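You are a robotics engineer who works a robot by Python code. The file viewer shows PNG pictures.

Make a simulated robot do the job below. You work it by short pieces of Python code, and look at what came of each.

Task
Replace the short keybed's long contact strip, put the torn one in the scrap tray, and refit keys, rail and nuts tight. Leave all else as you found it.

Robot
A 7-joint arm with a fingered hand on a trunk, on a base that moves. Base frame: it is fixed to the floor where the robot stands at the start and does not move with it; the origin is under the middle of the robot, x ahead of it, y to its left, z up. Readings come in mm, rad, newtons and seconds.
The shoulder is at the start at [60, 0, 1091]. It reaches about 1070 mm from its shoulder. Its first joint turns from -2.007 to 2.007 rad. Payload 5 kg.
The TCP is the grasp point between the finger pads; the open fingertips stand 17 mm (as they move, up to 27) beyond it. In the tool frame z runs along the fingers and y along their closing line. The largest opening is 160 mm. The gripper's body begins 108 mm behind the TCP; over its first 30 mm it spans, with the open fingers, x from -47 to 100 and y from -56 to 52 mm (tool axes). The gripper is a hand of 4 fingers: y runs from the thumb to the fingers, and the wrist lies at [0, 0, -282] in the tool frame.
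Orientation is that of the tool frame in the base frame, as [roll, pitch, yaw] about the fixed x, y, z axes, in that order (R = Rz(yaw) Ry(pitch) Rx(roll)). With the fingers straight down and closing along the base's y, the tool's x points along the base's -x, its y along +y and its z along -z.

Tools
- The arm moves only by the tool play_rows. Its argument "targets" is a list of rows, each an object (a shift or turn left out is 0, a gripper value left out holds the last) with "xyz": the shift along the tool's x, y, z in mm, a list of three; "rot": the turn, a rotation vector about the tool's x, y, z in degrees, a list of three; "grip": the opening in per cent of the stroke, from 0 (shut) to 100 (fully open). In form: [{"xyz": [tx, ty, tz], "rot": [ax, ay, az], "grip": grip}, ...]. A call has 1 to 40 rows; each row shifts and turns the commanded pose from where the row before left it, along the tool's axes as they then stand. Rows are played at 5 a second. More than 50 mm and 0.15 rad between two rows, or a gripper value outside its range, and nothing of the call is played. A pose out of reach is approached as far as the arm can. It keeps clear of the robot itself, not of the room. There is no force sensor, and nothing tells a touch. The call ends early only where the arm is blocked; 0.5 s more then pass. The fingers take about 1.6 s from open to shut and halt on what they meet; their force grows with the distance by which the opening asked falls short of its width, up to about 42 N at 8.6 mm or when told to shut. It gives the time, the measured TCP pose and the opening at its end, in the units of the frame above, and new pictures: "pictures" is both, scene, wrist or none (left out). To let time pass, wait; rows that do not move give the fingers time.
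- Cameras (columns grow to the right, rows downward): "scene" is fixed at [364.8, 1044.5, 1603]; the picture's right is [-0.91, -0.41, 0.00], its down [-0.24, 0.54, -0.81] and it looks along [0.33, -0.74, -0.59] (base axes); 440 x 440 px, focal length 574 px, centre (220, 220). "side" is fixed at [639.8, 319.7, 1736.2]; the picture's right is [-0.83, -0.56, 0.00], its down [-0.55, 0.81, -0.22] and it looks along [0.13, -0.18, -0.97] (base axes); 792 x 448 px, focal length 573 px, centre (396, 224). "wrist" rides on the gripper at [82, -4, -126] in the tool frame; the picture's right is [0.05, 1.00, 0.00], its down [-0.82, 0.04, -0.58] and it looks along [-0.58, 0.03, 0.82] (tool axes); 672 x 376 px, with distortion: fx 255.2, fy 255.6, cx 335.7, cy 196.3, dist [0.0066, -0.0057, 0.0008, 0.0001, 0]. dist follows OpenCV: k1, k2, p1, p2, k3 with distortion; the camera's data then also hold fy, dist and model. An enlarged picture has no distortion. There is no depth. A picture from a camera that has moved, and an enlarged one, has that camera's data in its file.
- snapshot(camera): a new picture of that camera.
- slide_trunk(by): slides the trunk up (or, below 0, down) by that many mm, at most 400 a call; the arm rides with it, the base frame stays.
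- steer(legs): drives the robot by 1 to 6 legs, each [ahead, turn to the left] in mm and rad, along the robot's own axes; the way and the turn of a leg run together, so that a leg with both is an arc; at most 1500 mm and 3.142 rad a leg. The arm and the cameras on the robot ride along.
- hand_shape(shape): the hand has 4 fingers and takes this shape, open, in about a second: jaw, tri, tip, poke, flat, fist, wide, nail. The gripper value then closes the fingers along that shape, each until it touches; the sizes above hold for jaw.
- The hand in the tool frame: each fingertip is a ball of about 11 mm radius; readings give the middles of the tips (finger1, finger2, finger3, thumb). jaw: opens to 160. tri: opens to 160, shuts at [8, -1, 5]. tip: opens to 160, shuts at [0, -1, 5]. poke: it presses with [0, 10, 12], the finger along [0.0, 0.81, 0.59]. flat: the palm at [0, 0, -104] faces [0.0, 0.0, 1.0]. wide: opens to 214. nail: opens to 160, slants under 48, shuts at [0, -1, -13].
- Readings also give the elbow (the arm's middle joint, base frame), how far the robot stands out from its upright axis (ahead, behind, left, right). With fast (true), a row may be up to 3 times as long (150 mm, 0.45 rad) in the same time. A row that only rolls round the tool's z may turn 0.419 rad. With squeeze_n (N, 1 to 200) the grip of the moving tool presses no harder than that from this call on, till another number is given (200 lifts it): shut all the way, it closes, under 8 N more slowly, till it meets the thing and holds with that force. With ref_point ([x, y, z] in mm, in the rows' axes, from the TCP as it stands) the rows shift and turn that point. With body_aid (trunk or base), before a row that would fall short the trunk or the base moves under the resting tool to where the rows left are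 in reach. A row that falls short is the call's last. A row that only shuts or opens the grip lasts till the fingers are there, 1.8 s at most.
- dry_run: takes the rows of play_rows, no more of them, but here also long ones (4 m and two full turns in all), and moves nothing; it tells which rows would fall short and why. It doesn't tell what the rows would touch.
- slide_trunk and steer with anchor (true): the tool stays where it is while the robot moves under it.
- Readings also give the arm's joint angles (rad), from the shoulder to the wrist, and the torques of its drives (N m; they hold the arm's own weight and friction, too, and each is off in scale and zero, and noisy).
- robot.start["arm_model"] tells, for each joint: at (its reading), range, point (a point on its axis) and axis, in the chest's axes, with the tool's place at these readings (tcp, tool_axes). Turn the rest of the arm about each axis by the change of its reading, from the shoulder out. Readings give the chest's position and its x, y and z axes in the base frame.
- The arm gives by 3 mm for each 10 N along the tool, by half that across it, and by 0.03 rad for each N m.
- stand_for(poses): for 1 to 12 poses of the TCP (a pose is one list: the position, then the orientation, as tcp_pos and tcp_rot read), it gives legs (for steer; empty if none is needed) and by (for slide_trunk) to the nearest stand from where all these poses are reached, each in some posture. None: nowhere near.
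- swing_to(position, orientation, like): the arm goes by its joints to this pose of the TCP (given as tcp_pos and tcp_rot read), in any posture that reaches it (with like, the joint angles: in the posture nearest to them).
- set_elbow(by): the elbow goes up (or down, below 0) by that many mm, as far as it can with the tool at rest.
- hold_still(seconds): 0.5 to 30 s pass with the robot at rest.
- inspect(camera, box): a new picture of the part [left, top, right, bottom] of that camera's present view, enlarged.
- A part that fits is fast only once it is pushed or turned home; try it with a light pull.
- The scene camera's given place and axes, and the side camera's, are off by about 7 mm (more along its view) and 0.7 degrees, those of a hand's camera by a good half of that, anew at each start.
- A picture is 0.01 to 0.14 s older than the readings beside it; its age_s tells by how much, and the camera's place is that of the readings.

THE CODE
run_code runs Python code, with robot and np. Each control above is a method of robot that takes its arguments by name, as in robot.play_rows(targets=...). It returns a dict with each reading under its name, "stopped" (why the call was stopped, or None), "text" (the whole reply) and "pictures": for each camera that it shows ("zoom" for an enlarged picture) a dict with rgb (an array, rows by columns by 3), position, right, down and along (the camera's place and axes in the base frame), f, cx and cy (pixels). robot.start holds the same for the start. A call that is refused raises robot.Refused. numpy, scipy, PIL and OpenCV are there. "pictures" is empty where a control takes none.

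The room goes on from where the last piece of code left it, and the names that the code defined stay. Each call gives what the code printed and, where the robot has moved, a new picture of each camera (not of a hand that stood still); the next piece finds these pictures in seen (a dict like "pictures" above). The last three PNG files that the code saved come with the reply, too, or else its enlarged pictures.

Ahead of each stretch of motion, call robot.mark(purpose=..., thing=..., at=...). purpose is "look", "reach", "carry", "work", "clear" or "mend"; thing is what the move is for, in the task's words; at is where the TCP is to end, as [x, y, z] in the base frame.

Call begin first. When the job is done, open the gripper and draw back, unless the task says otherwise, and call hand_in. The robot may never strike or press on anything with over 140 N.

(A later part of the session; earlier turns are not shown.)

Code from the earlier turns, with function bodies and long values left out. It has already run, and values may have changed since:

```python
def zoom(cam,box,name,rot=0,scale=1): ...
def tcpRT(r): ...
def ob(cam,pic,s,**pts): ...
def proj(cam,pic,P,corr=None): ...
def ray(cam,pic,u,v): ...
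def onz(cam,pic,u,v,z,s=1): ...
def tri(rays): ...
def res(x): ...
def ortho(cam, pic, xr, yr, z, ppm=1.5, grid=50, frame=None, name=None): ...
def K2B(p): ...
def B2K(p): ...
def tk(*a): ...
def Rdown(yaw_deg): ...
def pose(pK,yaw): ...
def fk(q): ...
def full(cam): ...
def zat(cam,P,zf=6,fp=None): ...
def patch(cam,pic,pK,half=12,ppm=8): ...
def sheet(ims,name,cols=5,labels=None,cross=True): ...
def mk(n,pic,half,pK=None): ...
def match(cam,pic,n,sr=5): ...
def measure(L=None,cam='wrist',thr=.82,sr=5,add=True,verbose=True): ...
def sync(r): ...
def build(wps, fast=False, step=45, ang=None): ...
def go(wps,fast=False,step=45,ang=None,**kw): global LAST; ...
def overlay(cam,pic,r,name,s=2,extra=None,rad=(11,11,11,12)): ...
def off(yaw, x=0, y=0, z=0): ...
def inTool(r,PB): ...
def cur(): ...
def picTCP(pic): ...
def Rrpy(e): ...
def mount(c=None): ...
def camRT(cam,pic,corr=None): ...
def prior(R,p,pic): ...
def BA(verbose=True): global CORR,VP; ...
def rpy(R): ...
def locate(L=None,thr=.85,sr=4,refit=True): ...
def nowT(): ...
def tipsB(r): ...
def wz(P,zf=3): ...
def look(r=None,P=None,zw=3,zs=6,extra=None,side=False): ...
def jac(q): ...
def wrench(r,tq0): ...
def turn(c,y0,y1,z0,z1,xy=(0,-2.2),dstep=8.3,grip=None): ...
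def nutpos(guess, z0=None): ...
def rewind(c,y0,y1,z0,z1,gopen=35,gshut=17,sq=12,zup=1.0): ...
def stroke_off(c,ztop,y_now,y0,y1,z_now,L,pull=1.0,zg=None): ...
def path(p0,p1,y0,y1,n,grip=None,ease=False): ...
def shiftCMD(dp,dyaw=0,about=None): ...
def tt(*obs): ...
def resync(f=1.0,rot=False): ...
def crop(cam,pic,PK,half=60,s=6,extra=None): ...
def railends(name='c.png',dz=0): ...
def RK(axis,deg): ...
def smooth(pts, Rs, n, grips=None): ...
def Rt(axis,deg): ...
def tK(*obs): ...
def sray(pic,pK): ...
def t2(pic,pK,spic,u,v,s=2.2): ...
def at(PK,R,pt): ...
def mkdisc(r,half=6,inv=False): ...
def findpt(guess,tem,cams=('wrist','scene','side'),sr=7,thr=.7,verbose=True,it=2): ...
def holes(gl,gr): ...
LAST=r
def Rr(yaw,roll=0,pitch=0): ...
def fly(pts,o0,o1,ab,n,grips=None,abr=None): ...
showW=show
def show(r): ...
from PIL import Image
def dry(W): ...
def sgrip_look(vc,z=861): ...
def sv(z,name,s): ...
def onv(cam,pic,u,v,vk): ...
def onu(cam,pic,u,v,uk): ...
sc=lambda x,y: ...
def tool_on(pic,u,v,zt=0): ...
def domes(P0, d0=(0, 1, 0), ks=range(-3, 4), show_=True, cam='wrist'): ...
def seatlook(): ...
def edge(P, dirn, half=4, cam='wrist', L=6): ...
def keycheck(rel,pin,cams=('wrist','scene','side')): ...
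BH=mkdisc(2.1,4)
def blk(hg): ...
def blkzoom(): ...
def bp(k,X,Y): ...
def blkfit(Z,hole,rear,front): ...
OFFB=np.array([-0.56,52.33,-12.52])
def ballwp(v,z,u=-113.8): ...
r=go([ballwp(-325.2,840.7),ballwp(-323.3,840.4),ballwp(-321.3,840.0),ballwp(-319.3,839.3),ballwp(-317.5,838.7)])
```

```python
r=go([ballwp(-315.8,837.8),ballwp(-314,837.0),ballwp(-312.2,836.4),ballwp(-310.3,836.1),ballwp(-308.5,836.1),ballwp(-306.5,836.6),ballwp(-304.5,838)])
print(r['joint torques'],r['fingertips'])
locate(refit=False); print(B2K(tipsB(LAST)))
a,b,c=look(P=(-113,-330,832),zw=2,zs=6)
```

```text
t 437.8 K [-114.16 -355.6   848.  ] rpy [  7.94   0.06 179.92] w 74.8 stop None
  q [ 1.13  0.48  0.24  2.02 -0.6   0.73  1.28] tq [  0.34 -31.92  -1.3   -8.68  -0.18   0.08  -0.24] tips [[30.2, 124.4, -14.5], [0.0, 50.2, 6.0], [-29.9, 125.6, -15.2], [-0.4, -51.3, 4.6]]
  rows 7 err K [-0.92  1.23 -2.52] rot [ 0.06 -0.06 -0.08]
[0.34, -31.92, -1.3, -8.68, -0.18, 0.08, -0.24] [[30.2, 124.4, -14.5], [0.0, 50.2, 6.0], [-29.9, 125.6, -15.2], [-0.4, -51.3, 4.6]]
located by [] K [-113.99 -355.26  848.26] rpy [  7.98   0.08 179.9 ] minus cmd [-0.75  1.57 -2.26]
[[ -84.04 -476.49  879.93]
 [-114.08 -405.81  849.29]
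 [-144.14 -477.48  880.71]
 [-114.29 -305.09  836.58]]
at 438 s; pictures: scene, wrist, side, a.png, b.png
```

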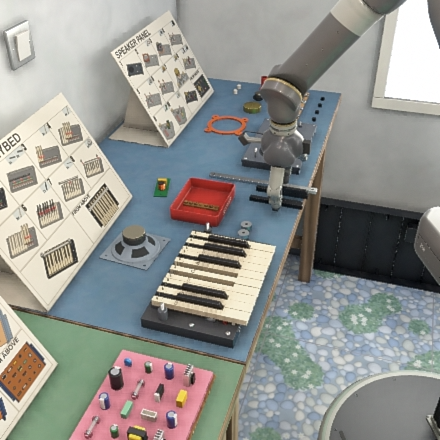

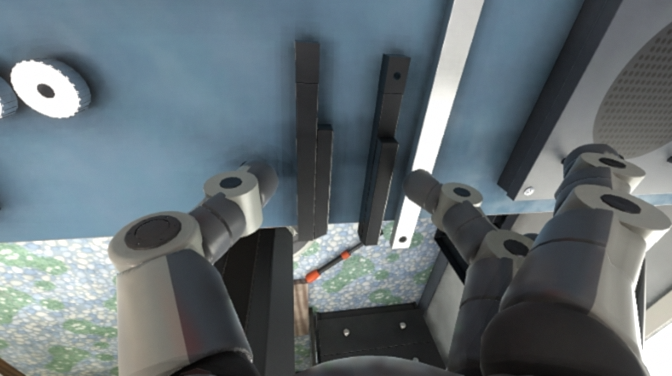

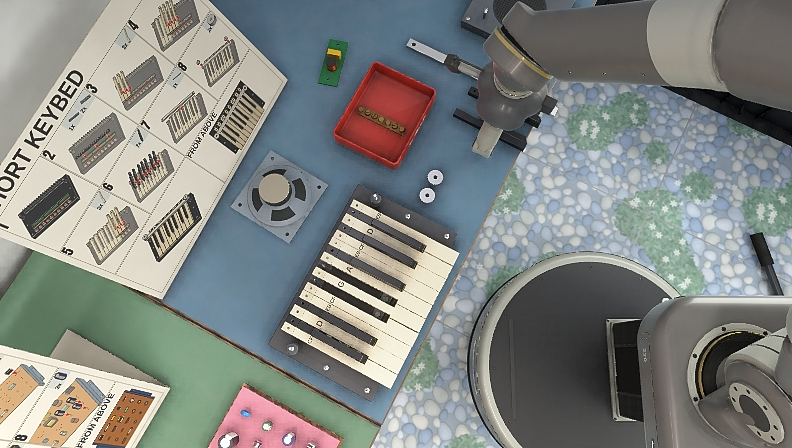

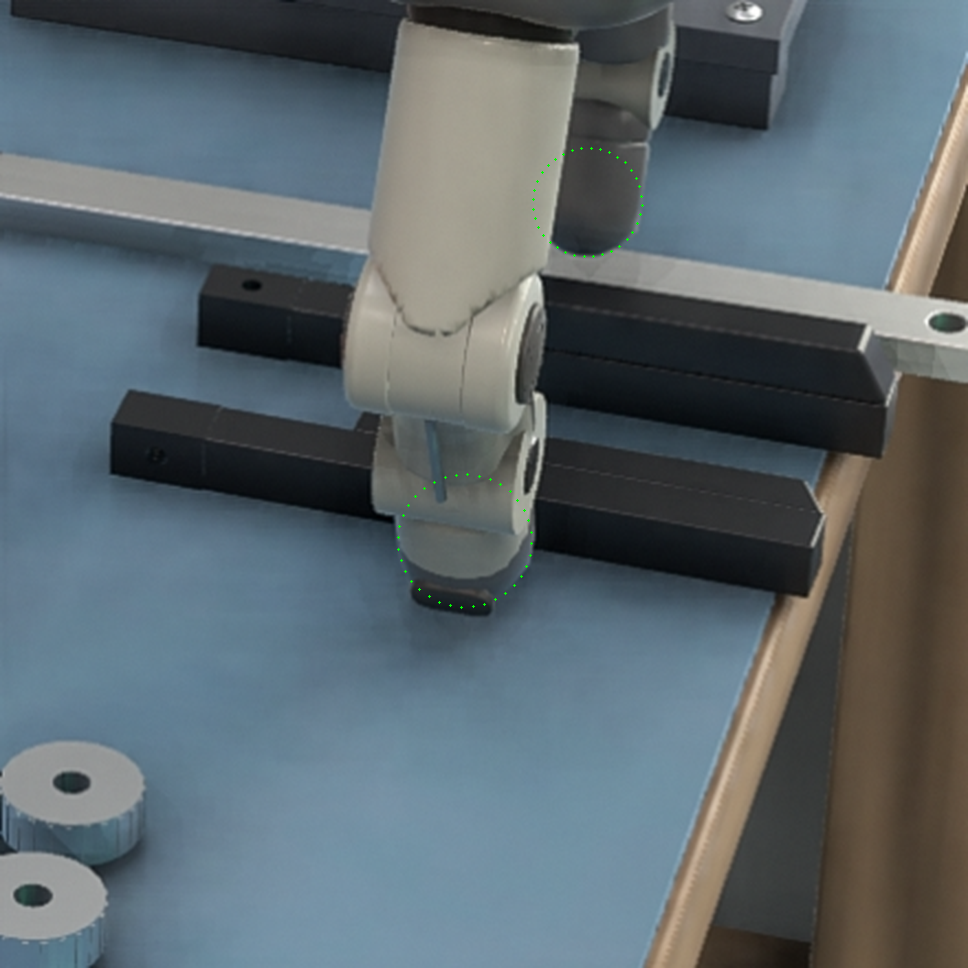

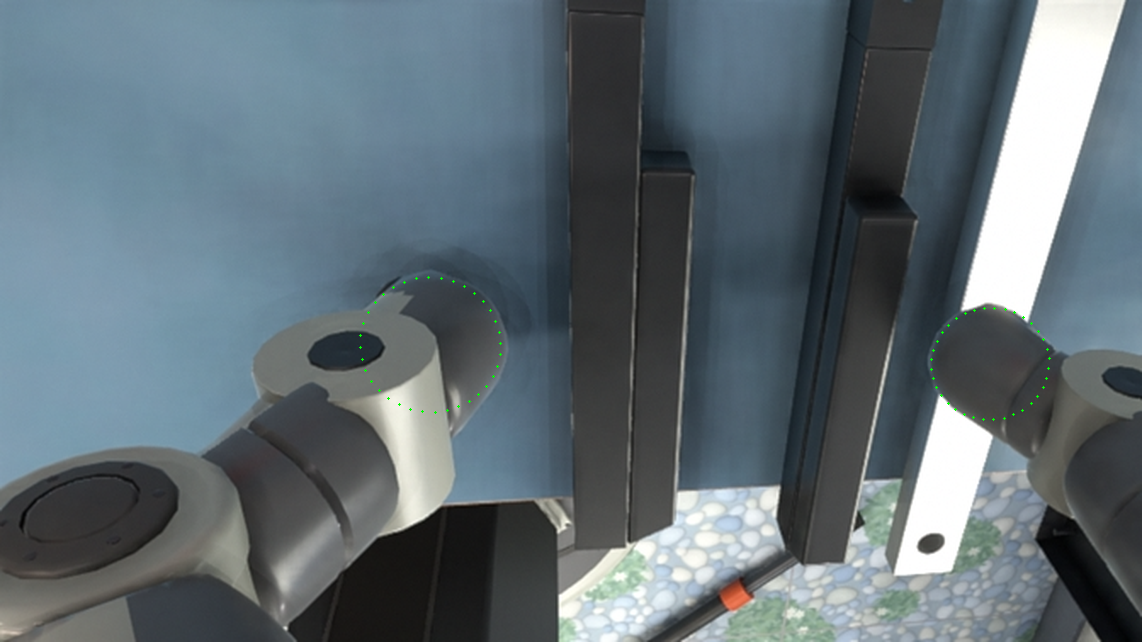

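```python
z=wz(K2B(np.array([-100,-345,832.])),2)
ortho('wrist',z,(-180,-30),(-400,-310),832,6,10,K2B,'a.png')
```

```text
at 438 s; pictures: a.png
```

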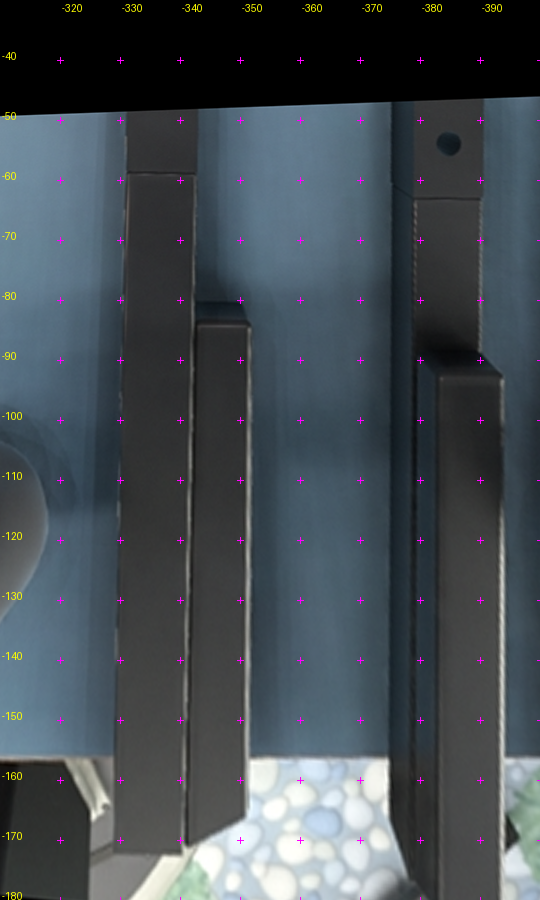

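```python
DT=np.array([-0.8,1.0,-1.0])
def bw(v,z,yaw,roll,g,u=-114.,pt=None):
    R=Rr(yaw,roll); pt=[0,-(g/2+13.3),4.3] if pt is None else pt
    return (at(np.array([u,v,z])-DT,R,pt),R,g,1)
W=[bw(-305,844,-184,8,82),bw(-309,850,-192,8,93),bw(-314,852,-200,7.2,104),bw(-319,852,-208,5.8,115),bw(-322.5,851,-216,4,125),bw(-323.8,848,-223,1.8,125),bw(-323.8,845.5,-225,0,125),bw(-323.8,844,-225,0,125)]
showW(W)
for w in W:
    print([np.round(w[0]+off(w[1],*p),0) for p in ([0,w[2]/2+11.3,6],[30,124,-14.5],[-30,125,-15])])
print(robot.dry_run(targets=build(W)[0])['text'][:300])
```

```text
[-116.9 -359.   856.8] 7.6 4.0 82
[-125.4 -367.3  863.6] 13.7 8.0 93
[-135.2 -375.4  865.5] 12.8 8.0 104
[-146.1 -381.8  864.4] 12.7 8.1 115
[-157.5 -384.4  861.6] 12.0 8.2 125
[-164.8 -380.1  855.7] 10.3 7.3 125
[-166.8 -378.4  850.8] 5.6 2.7 125
[-166.8 -378.4  849.3] 1.5 0.0 125
[array([-121., -412.,  858.]), array([ -95., -482.,  888.]), array([-155., -478.,  889.])]
[array([-137., -424.,  866.]), array([-121., -492.,  895.]), array([-180., -480.,  896.])]
[array([-157., -435.,  867.]), array([-148., -500.,  895.]), array([-205., -480.,  896.])]
[array([-178., -443.,  865.]), array([-177., -504.,  891.]), array([-230., -476.,  892.])]
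[array([-201., -444.,  861.]), array([-205., -501.,  885.]), array([-254., -467.,  885.])]
[array([-215., -434.,  852.]), array([-227., -491.,  874.]), array([-272., -451.,  875.])]
[array([-219., -431.,  845.]), array([-233., -487.,  865.]), array([-276., -446.,  866.])]
[array([-219., -431.,  843.]), array([-233., -487.,  864.]), array([-276., -446.,  864.])]
every row is in reach
fingertips at the last pose, as now bent (base frame): [[611.0, -239.0, 862.0], [634.0, -162.0, 842.0], [564.0, -202.0, 863.0], [697.0, -84.0, 844.0]]
at 438 s; pictures: scene, wrist, side
```

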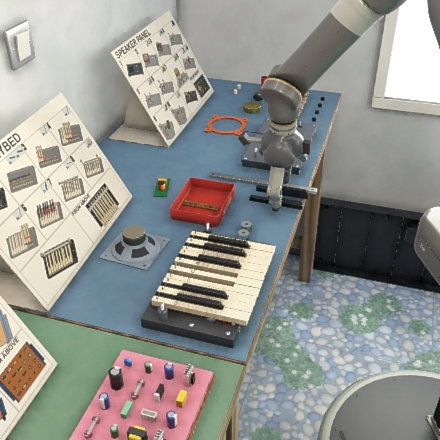

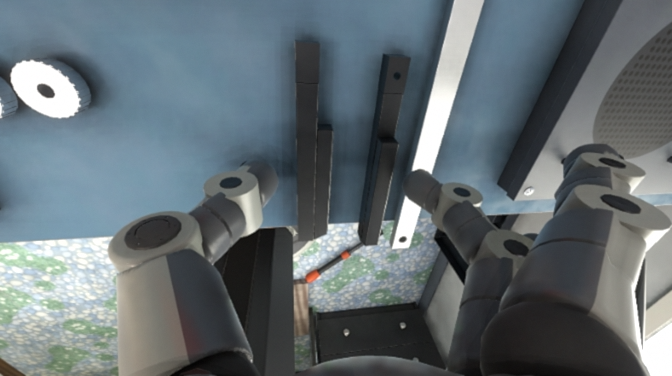

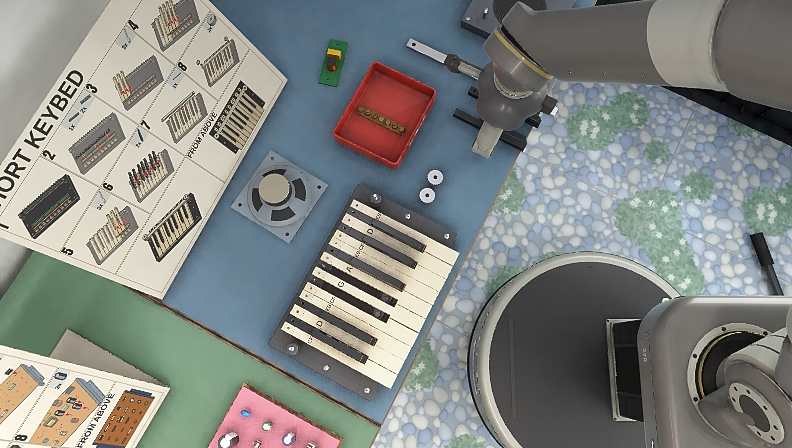

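```python
robot.mark(purpose='mend',thing='black key G#',at=K2B(W[-1][0]).tolist())
r=go(W)
locate(refit=False); print(B2K(tipsB(LAST)))
a,b,c=look(P=(-113,-327,832),zw=3,zs=6)
```

```text
t 439.7 K [-168.3 -376.7  848.7] rpy [ -0.15   0.11 134.82] w 121.2 stop None
  q [ 1.22  0.44  0.15  2.08 -0.3   0.73  1.65] tq [  1.14 -29.56  -2.17  -8.67  -0.19   0.05  -0.29] tips [[30.2, 124.4, -14.5], [-0.9, 71.1, 7.4], [-29.9, 125.6, -15.2], [-0.1, -74.2, 3.7]]
  rows 8 err K [-1.5  1.7 -0.6] rot [ 0.02 -0.19 -0.18]
located by [] K [-168.14 -376.24  848.39] rpy [ -0.09   0.01 134.83] minus cmd [-1.34  2.15 -0.91]
[[-235.1  -485.38  862.71]
 [-219.19 -425.72  840.88]
 [-278.32 -443.6   863.39]
 [-115.58 -323.86  844.8 ]]
at 440 s; pictures: scene, wrist, side, a.png, b.png
```

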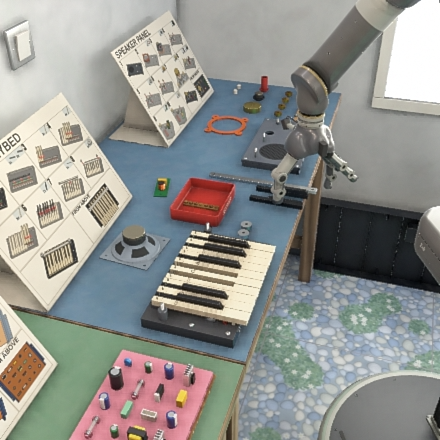

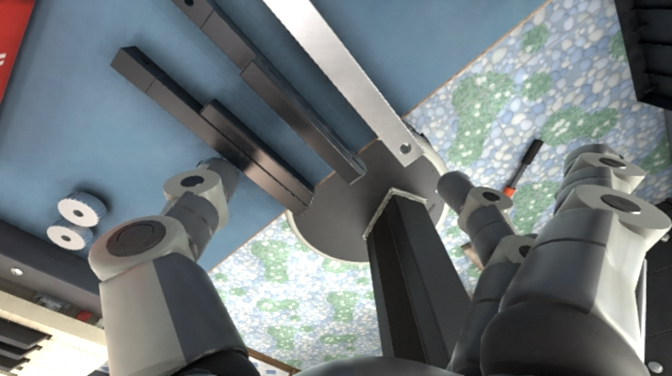

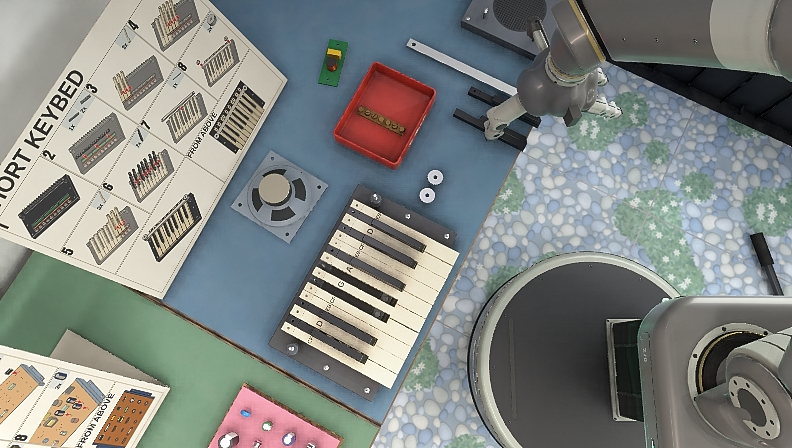

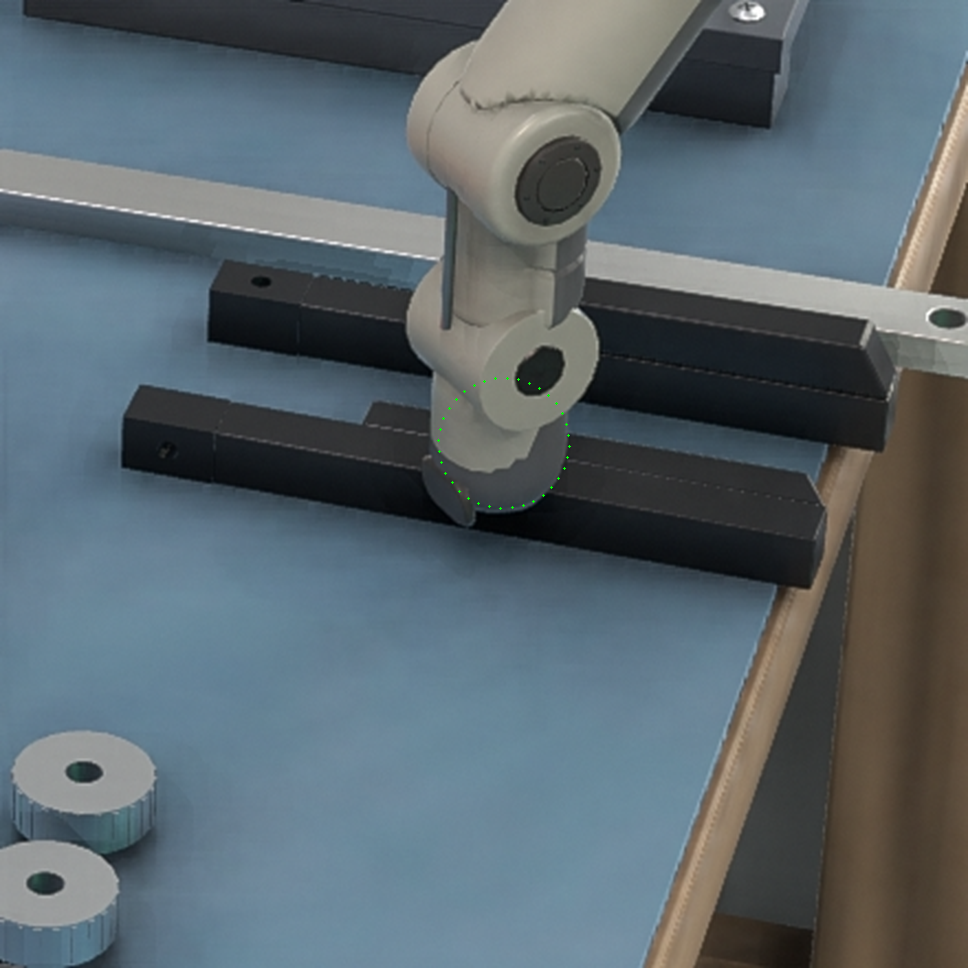

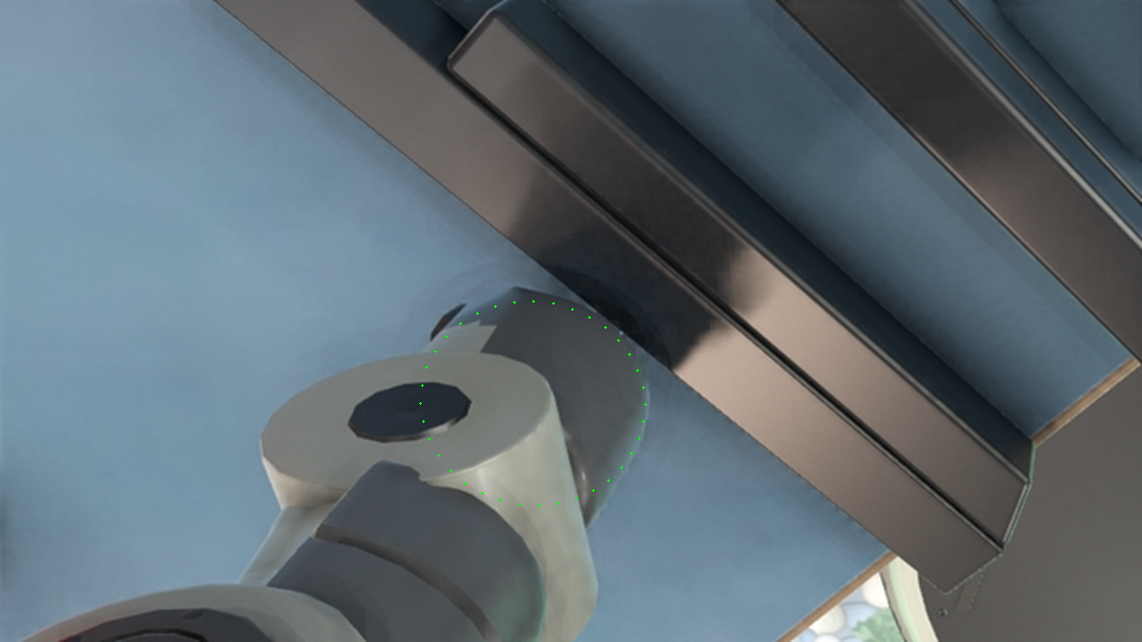

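```python
OFFB=B2K(tipsB(LAST))[3]-cur()
def ballwp(dv,z,u=-115.): return (np.array([u,-329.9+dv,z])-OFFB,None,None,1)
r=go([ballwp(5.5,842.5),ballwp(5.5,841),ballwp(5.6,840.3),ballwp(7,840.1),ballwp(8.6,839.9),ballwp(10.5,839.2),ballwp(12.3,838.3),ballwp(13.5,837.6)])
locate(refit=False); print(B2K(tipsB(LAST)))
a,b,c=look(P=(-113,-327,832),zw=3,zs=6)
```

```text
t 441.5 K [-166.94 -370.11  839.7 ] rpy [ -0.15   0.   134.88] w 125.0 stop None
  q [ 1.21  0.45  0.15  2.09 -0.29  0.71  1.67] tq [  0.07 -30.09  -1.79  -8.61  -0.06   0.08  -0.22] tips [[30.2, 124.4, -14.5], [-0.9, 71.1, 7.4], [-29.9, 125.6, -15.2], [-0.1, -74.2, 3.7]]
  rows 8 err K [-0.73  0.82 -2.4 ] rot [ 0.1  -0.11 -0.12]
located by ['g9'] K [-167.37 -370.13  840.38] rpy [ -0.13   0.03 134.91] minus cmd [-1.15  0.81 -1.72]
[[-234.19 -479.35  854.61]
 [-218.35 -419.67  832.82]
 [-277.46 -437.64  855.28]
 [-114.88 -317.67  836.84]]
at 442 s; pictures: scene, wrist, side, a.png, b.png
```

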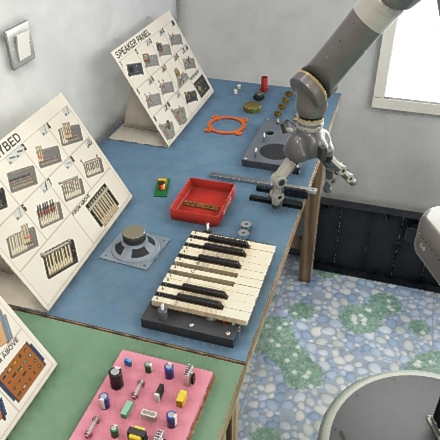

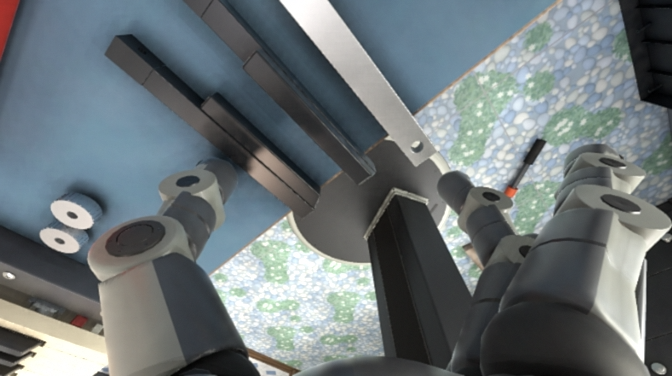

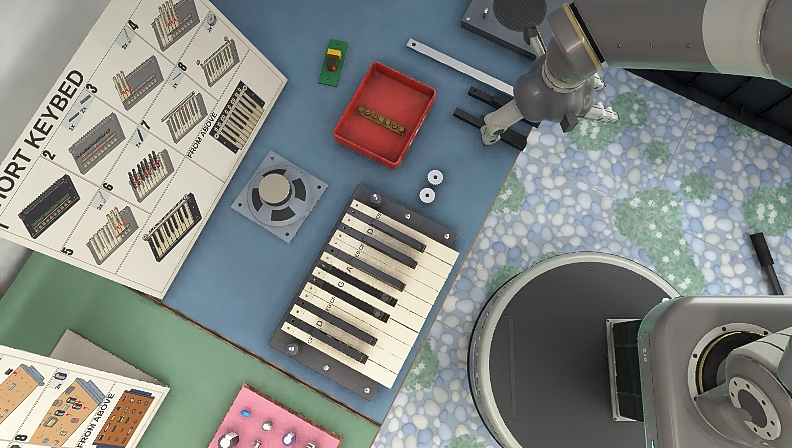

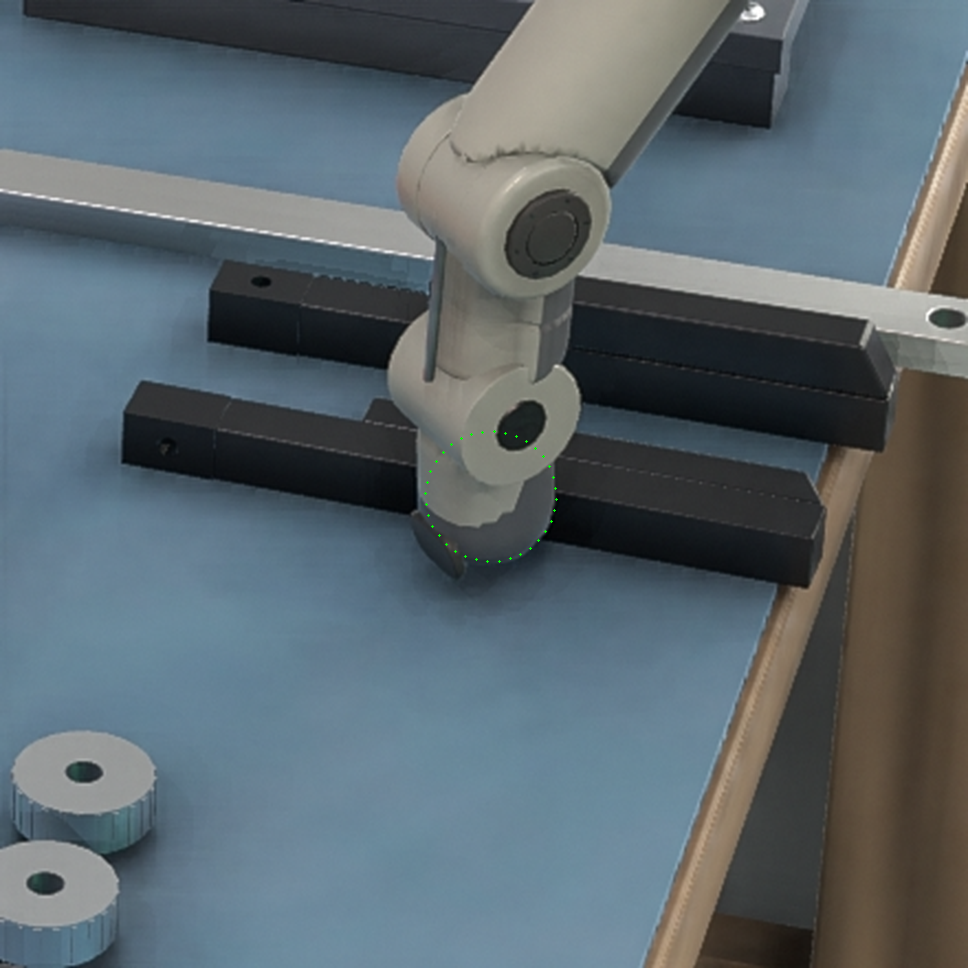

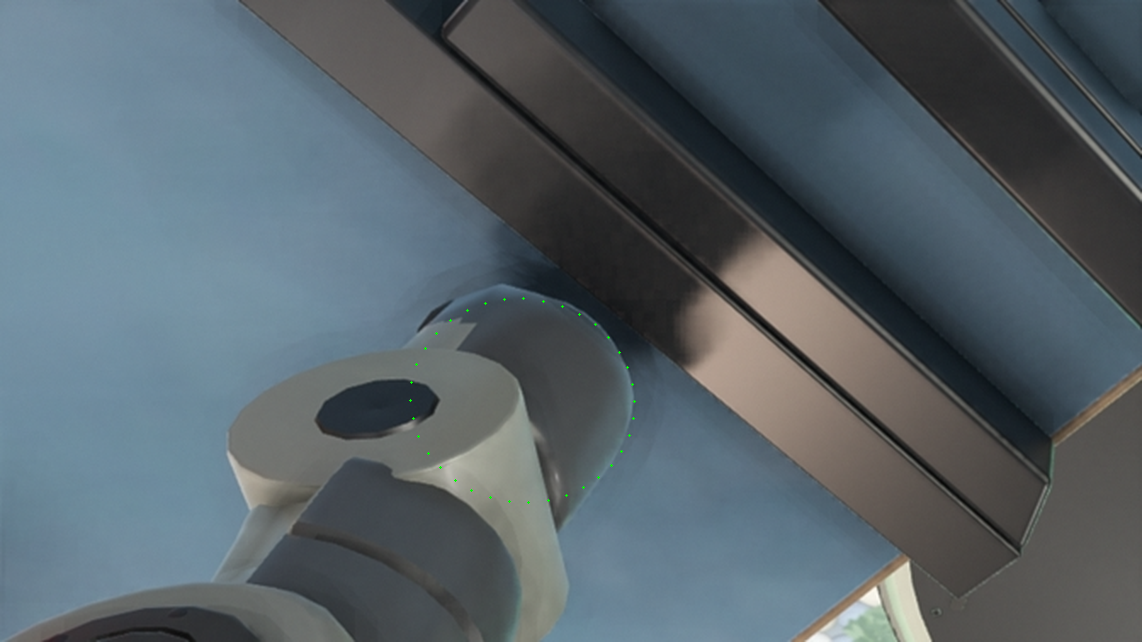

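```python
print([edge((u,-330.5,832),'v',2.5) for u in (-75,-90,-140,-155)])
OFFB=B2K(tipsB(LAST))[3]-cur(); print(OFFB)
```

```text
[(-332.88, 2.7), (-332.48, 3.2), (-331.4, -5.8), (-330.76, 2.2)]
[51.33 53.27 -5.25]
at 442 s; pictures: 2130_zoom.png, 2132_zoom.png, 2134_zoom.png
```

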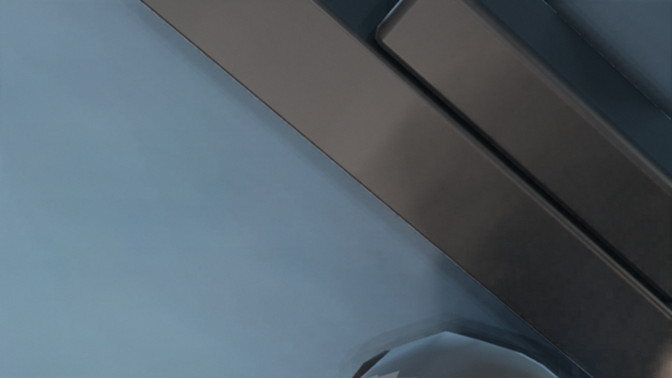

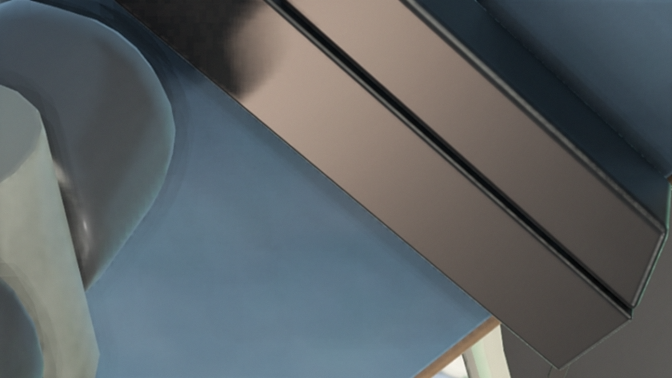

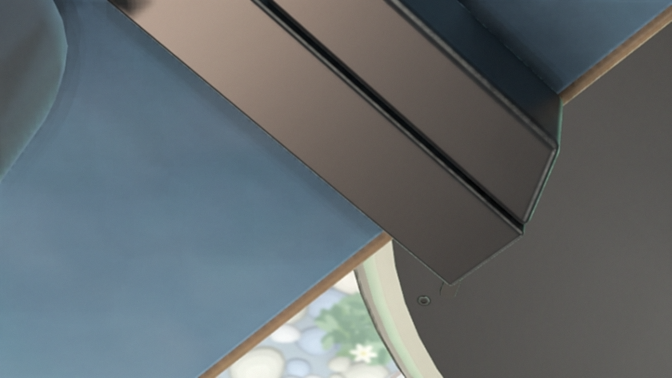

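```python
def ballwp(dv,z,u=-115.): return (np.array([u,-330.8+dv,z])-OFFB,None,None,1)
r=go([ballwp(12,842),ballwp(7,845.5),ballwp(3.5,844.5),ballwp(3.5,841.5),ballwp(3.5,839.8),ballwp(3.5,839.0)])
locate(refit=False); print(B2K(tipsB(LAST)))
print([edge((u,-331,832),'v',2.5) for u in (-75,-155)])
a,b,c=look(P=(-113,-327,832),zw=3,zs=6)
```

```text
t 443.1 K [-166.39 -380.24  845.3 ] rpy [ -0.44   0.23 134.94] w 125.0 stop None
  q [ 1.23  0.45  0.15  2.07 -0.28  0.72  1.64] tq [  0.51 -28.58  -1.71  -7.77  -0.08  -0.1   -0.25] tips [[30.2, 124.4, -14.5], [-0.9, 71.1, 7.4], [-29.9, 125.6, -15.2], [-0.1, -74.2, 3.7]]
  rows 6 err K [-0.05  0.33  1.05] rot [ 0.15 -0.47 -0.06]
located by ['g9'] K [-167.   -379.81  844.86] rpy [ -0.44   0.2  134.96] minus cmd [-0.66  0.75  0.6 ]
[[-233.8  -489.12  858.51]
 [-217.88 -429.39  836.91]
 [-277.12 -447.45  858.99]
 [-114.53 -327.3   841.73]]
[(-332.86, 3.2), (-330.94, -2.5)]
at 443 s; pictures: scene, wrist, side, a.png, b.png
```

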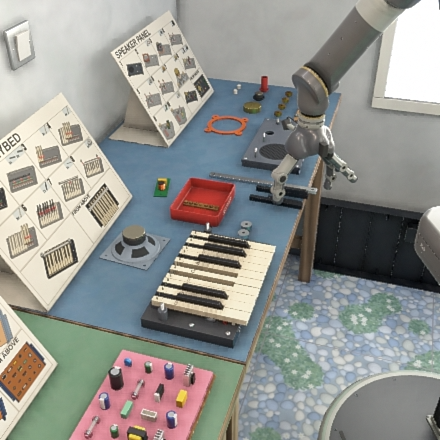

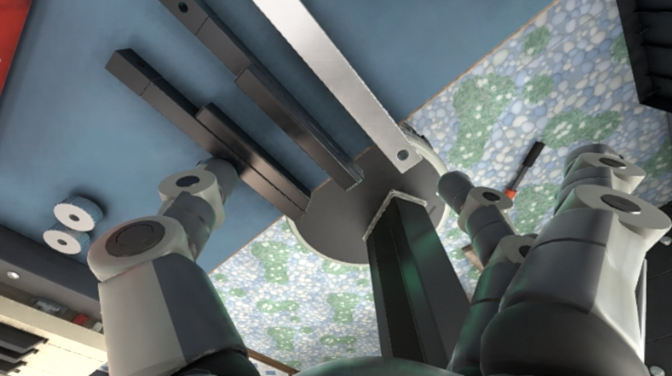

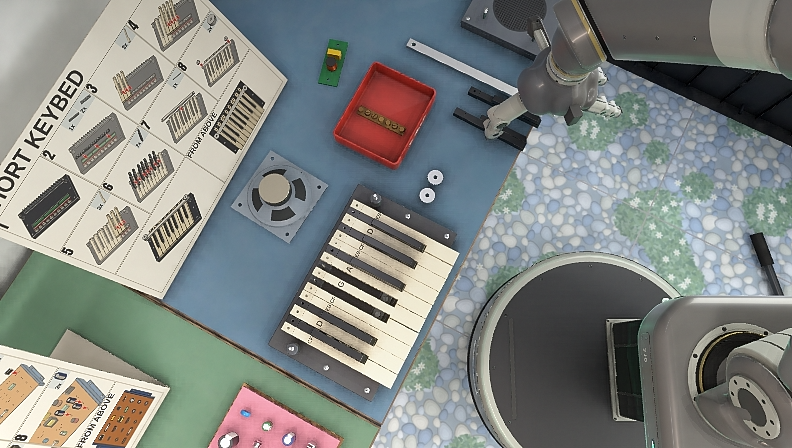

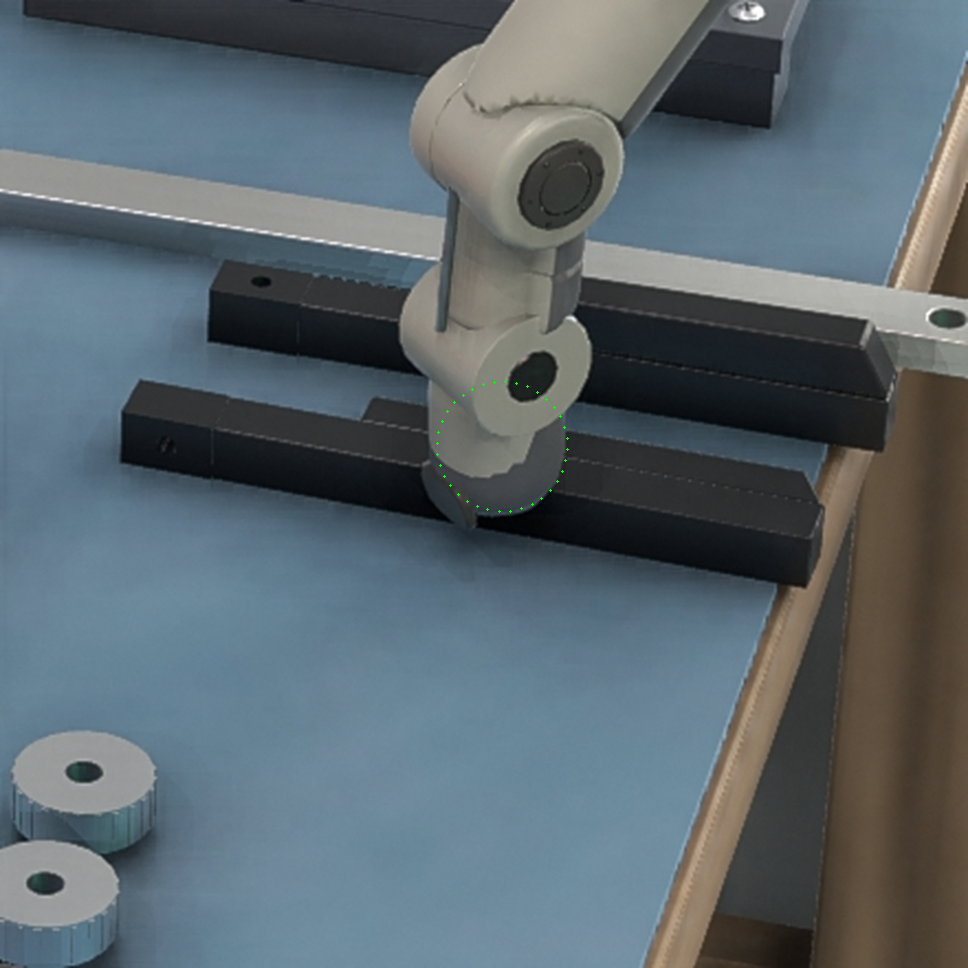

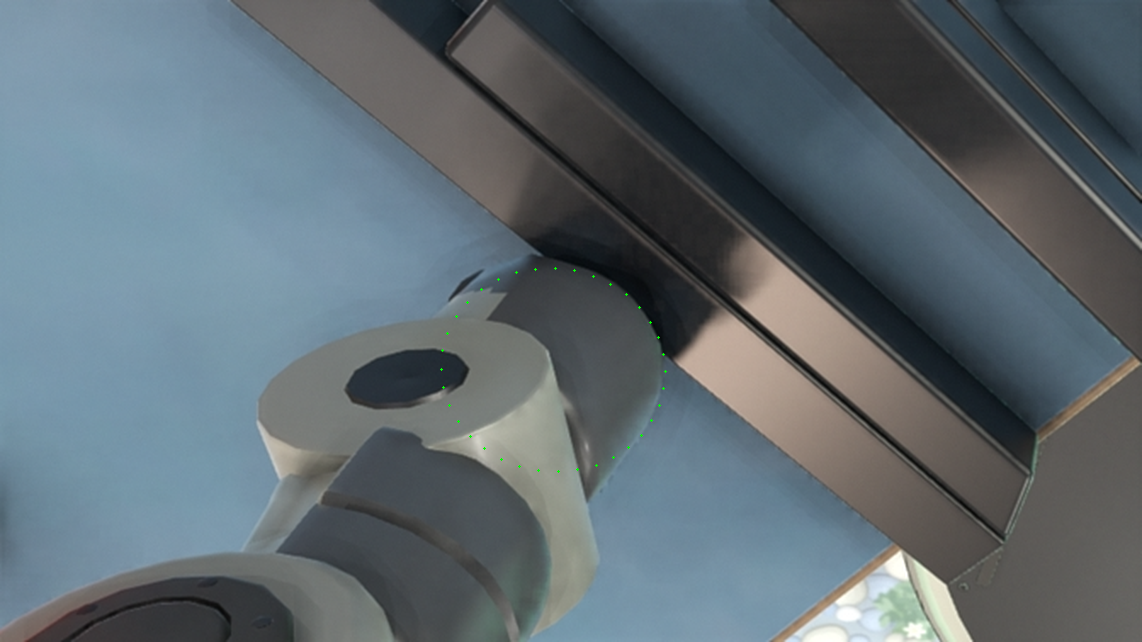

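```python
r=go([ballwp(5.3,838.7),ballwp(8.3,837.9),ballwp(11.7,836.4),ballwp(15.3,834.4),ballwp(19,833),ballwp(23,832.8),ballwp(27,834.5)])
locate(refit=False); print(B2K(tipsB(LAST)))
a,b,c=look(P=(-113,-327,832),zw=2,zs=6)
```

```text
t 445.0 K [-166.8  -356.44  838.8 ] rpy [ -0.15   0.23 134.88] w 125.1 stop None
  q [ 1.18  0.44  0.14  2.11 -0.28  0.69  1.7 ] tq [  0.27 -29.51  -2.03  -8.07  -0.07   0.13  -0.21] tips [[30.2, 124.4, -14.5], [-0.9, 71.1, 7.4], [-29.9, 125.6, -15.2], [-0.1, -74.2, 3.7]]
  rows 7 err K [-0.46  0.62 -0.95] rot [-0.06 -0.27 -0.12]
located by [] K [-167.17 -356.27  838.32] rpy [ -0.09   0.15 134.88] minus cmd [-0.84  0.8  -1.44]
[[-234.05 -465.44  852.69]
 [-218.16 -405.8   830.8 ]
 [-277.31 -423.69  853.23]
 [-114.65 -303.84  834.74]]
at 445 s; pictures: scene, wrist, side, a.png, b.png
```

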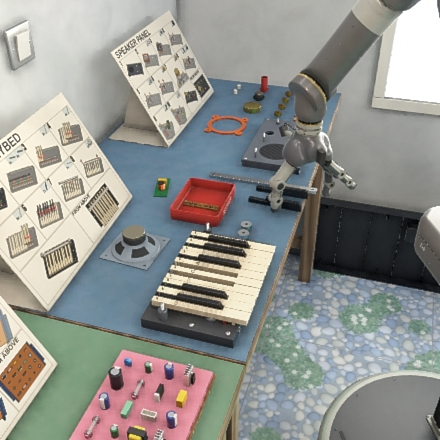

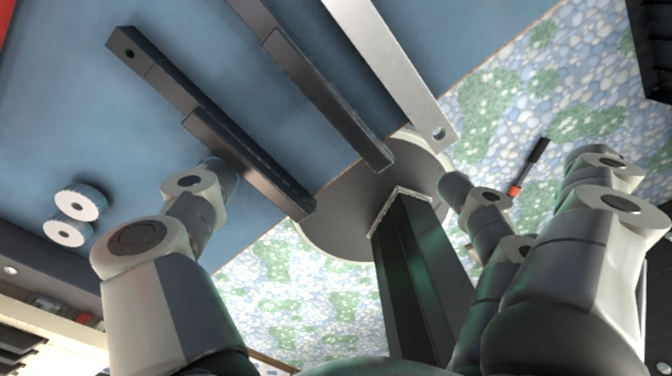

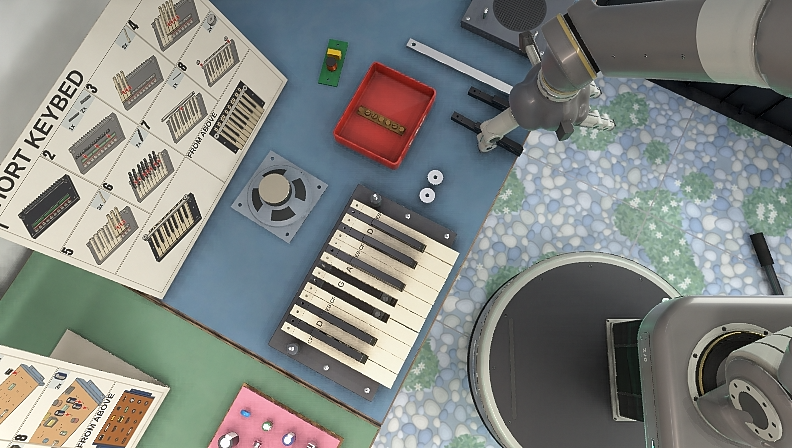

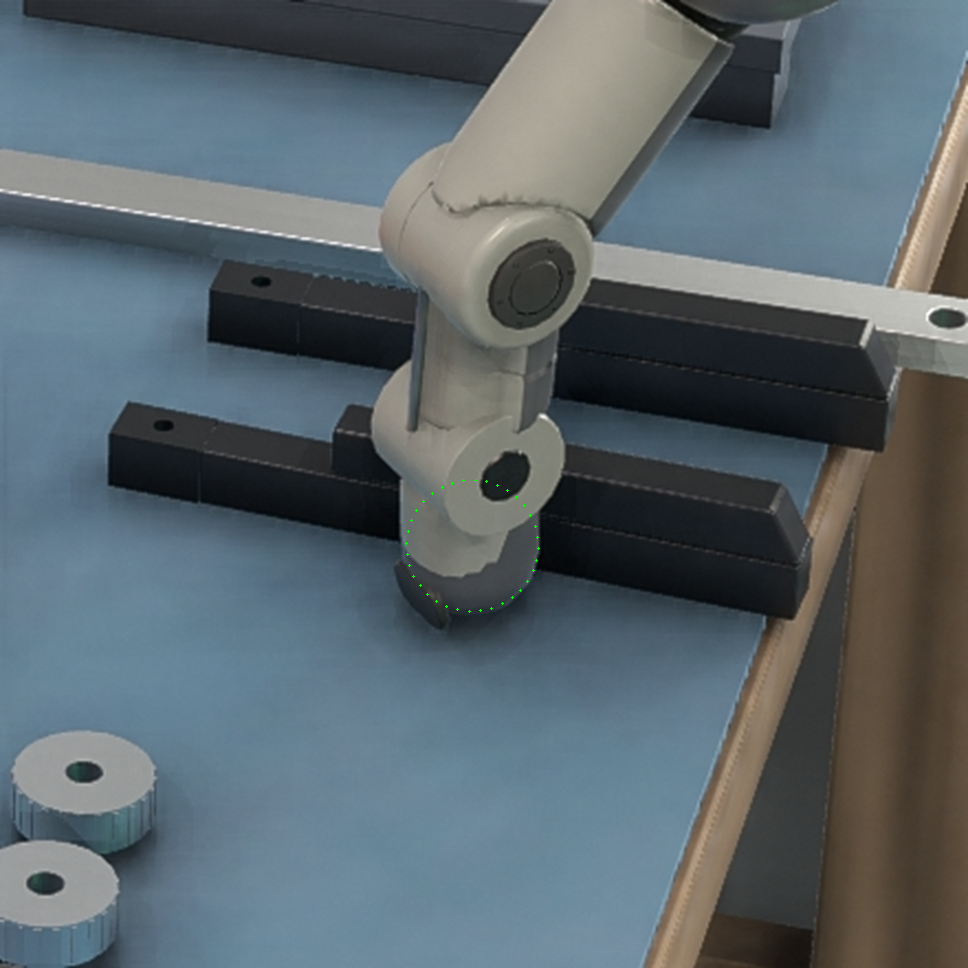

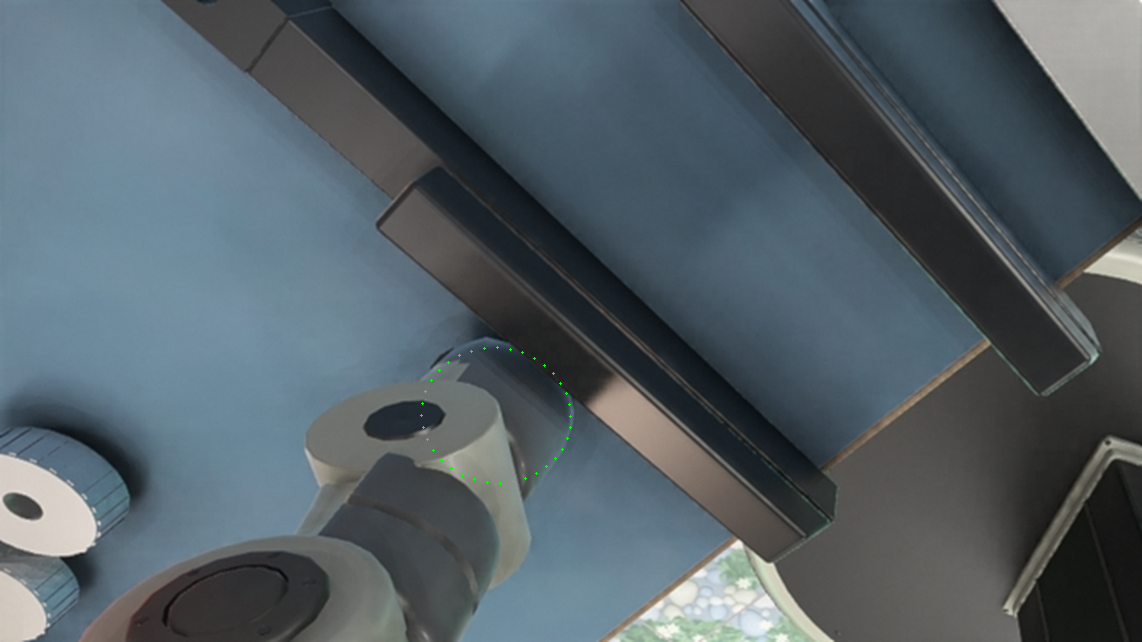

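```python
h=findpt(np.array([-49,-326.5,831.7]),BH,sr=5,thr=.5)
z=wz(K2B(np.array([-100,-330,842.])),1.6)
a=ortho('wrist',z,(-180,-30),(-400,-300),842,5,10,K2B)
z=zat('scene',K2B(np.array([-110,-345,835.])),6)
b=ortho('scene',z,(-180,-30),(-400,-300),842,5,10,K2B)
im=Image.new('RGB',(a.width*2,a.height)); im.paste(a,(0,0)); im.paste(b,(a.width,0)); im.save('a.png')
```

```text
['wrist 0.97', 'scene 0.96', 'side 0.98'] [ -49.17 -330.39  831.93] True
at 445 s; pictures: a.png
```

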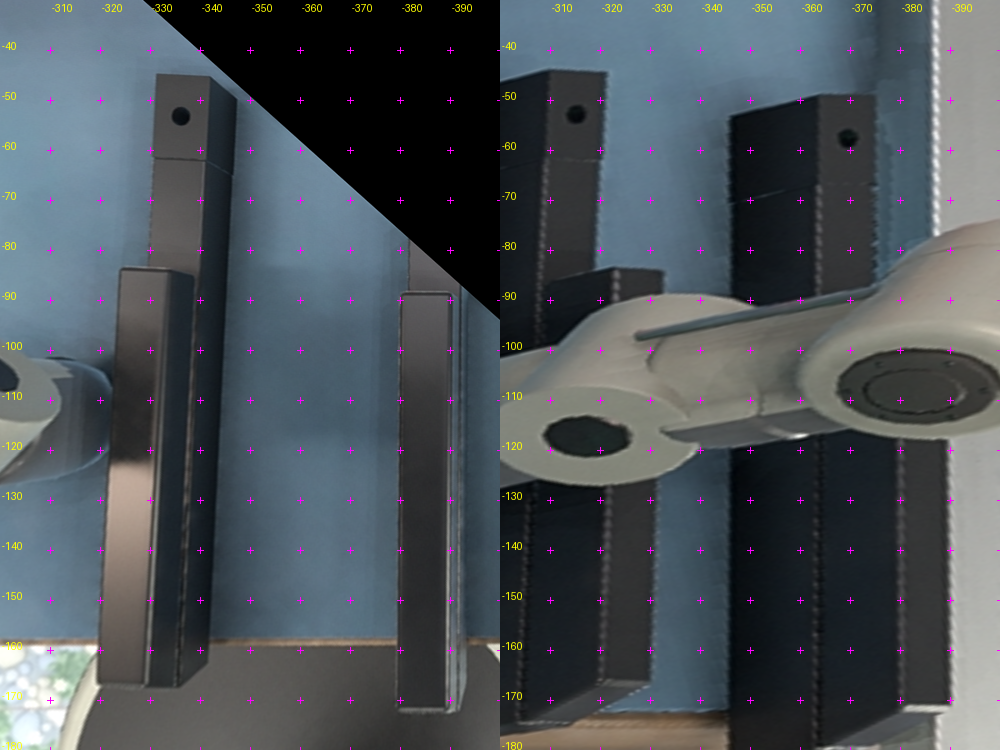

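```python
c0=cur(); PG=np.array([-113.1,-327.2,838.]); DT=np.array([-0.7,1.3,-1.8])
tgt=PG+[0,0,8]-DT
W=fly([c0+[0,1,14],c0+[6,5,32],np.array([-140,-340,876]),np.array([-118,-330,868]),tgt+[0,0,8],tgt],(-225,0,0),(-182.8,7,0),(0.12,0.85),12,grips=([0,0.2,0.75,1],[125,125,13,13]),abr=(0.0,0.6))
showW(W)
for w in W:
    g=w[2]; print(np.round(w[0]+off(w[1],0,-(g/2+13),4+12 if g>48 else 0),0),np.round(w[0]+off(w[1],0,(g/2+11),6+13 if g>48 else 0),0),np.round(w[0]+off(w[1],30,124,-4),0))
print(robot.dry_run(targets=build(W)[0])['text'][:100])
```

```text
[-165.3 -355.4  856.7] 17.1 0.7 125.0
[-163.5 -354.2  861.8] 5.5 2.2 125.0
[-160.5 -352.3  867.8] 6.9 4.3 114.8
[-155.1 -349.   872.2] 7.8 5.1 97.8
[-147.2 -344.3  874.3] 9.4 5.5 80.9
[-138.4 -339.5  874.5] 10.0 5.7 63.9
[-129.6 -335.3  872.1] 10.1 5.6 46.9
[-121.7 -331.8  868.4] 9.4 5.3 30.0
[-116.4 -329.7  862.7] 8.1 4.7 13.0
[-113.7 -328.9  856.2] 7.0 3.9 13.0
[-112.7 -328.6  850.9] 5.4 0.6 13.0
[-112.4 -328.5  847.8] 3.2 0.0 13.0
[-112. -302.  840.] [-217. -408.  839.] [-232. -464.  862.]
[-112. -299.  844.] [-214. -408.  845.] [-226. -465.  869.]
[-117. -298.  848.] [-204. -406.  852.] [-215. -467.  878.]
[-121. -299.  852.] [-189. -400.  857.] [-199. -468.  885.]
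[-122. -299.  854.] [-172. -391.  860.] [-180. -467.  889.]
[-122. -300.  854.] [-156. -381.  860.] [-159. -464.  892.]
[-119. -301.  868.] [-140. -368.  876.] [-137. -461.  891.]
[-116. -305.  865.] [-127. -357.  872.] [-118. -458.  887.]
[-114. -310.  860.] [-119. -347.  865.] [-102. -455.  882.]
[-113. -310.  854.] [-115. -346.  858.] [ -91. -453.  875.]
[-112. -309.  849.] [-114. -346.  853.] [ -89. -453.  870.]
[-111. -309.  845.] [-113. -346.  850.] [ -88. -452.  867.]
every row is in reach
fingertips at the last pose, as now bent (base frame): [[751.0, -187.0, 876.0]
at 445 s; pictures: scene, wrist, side
```

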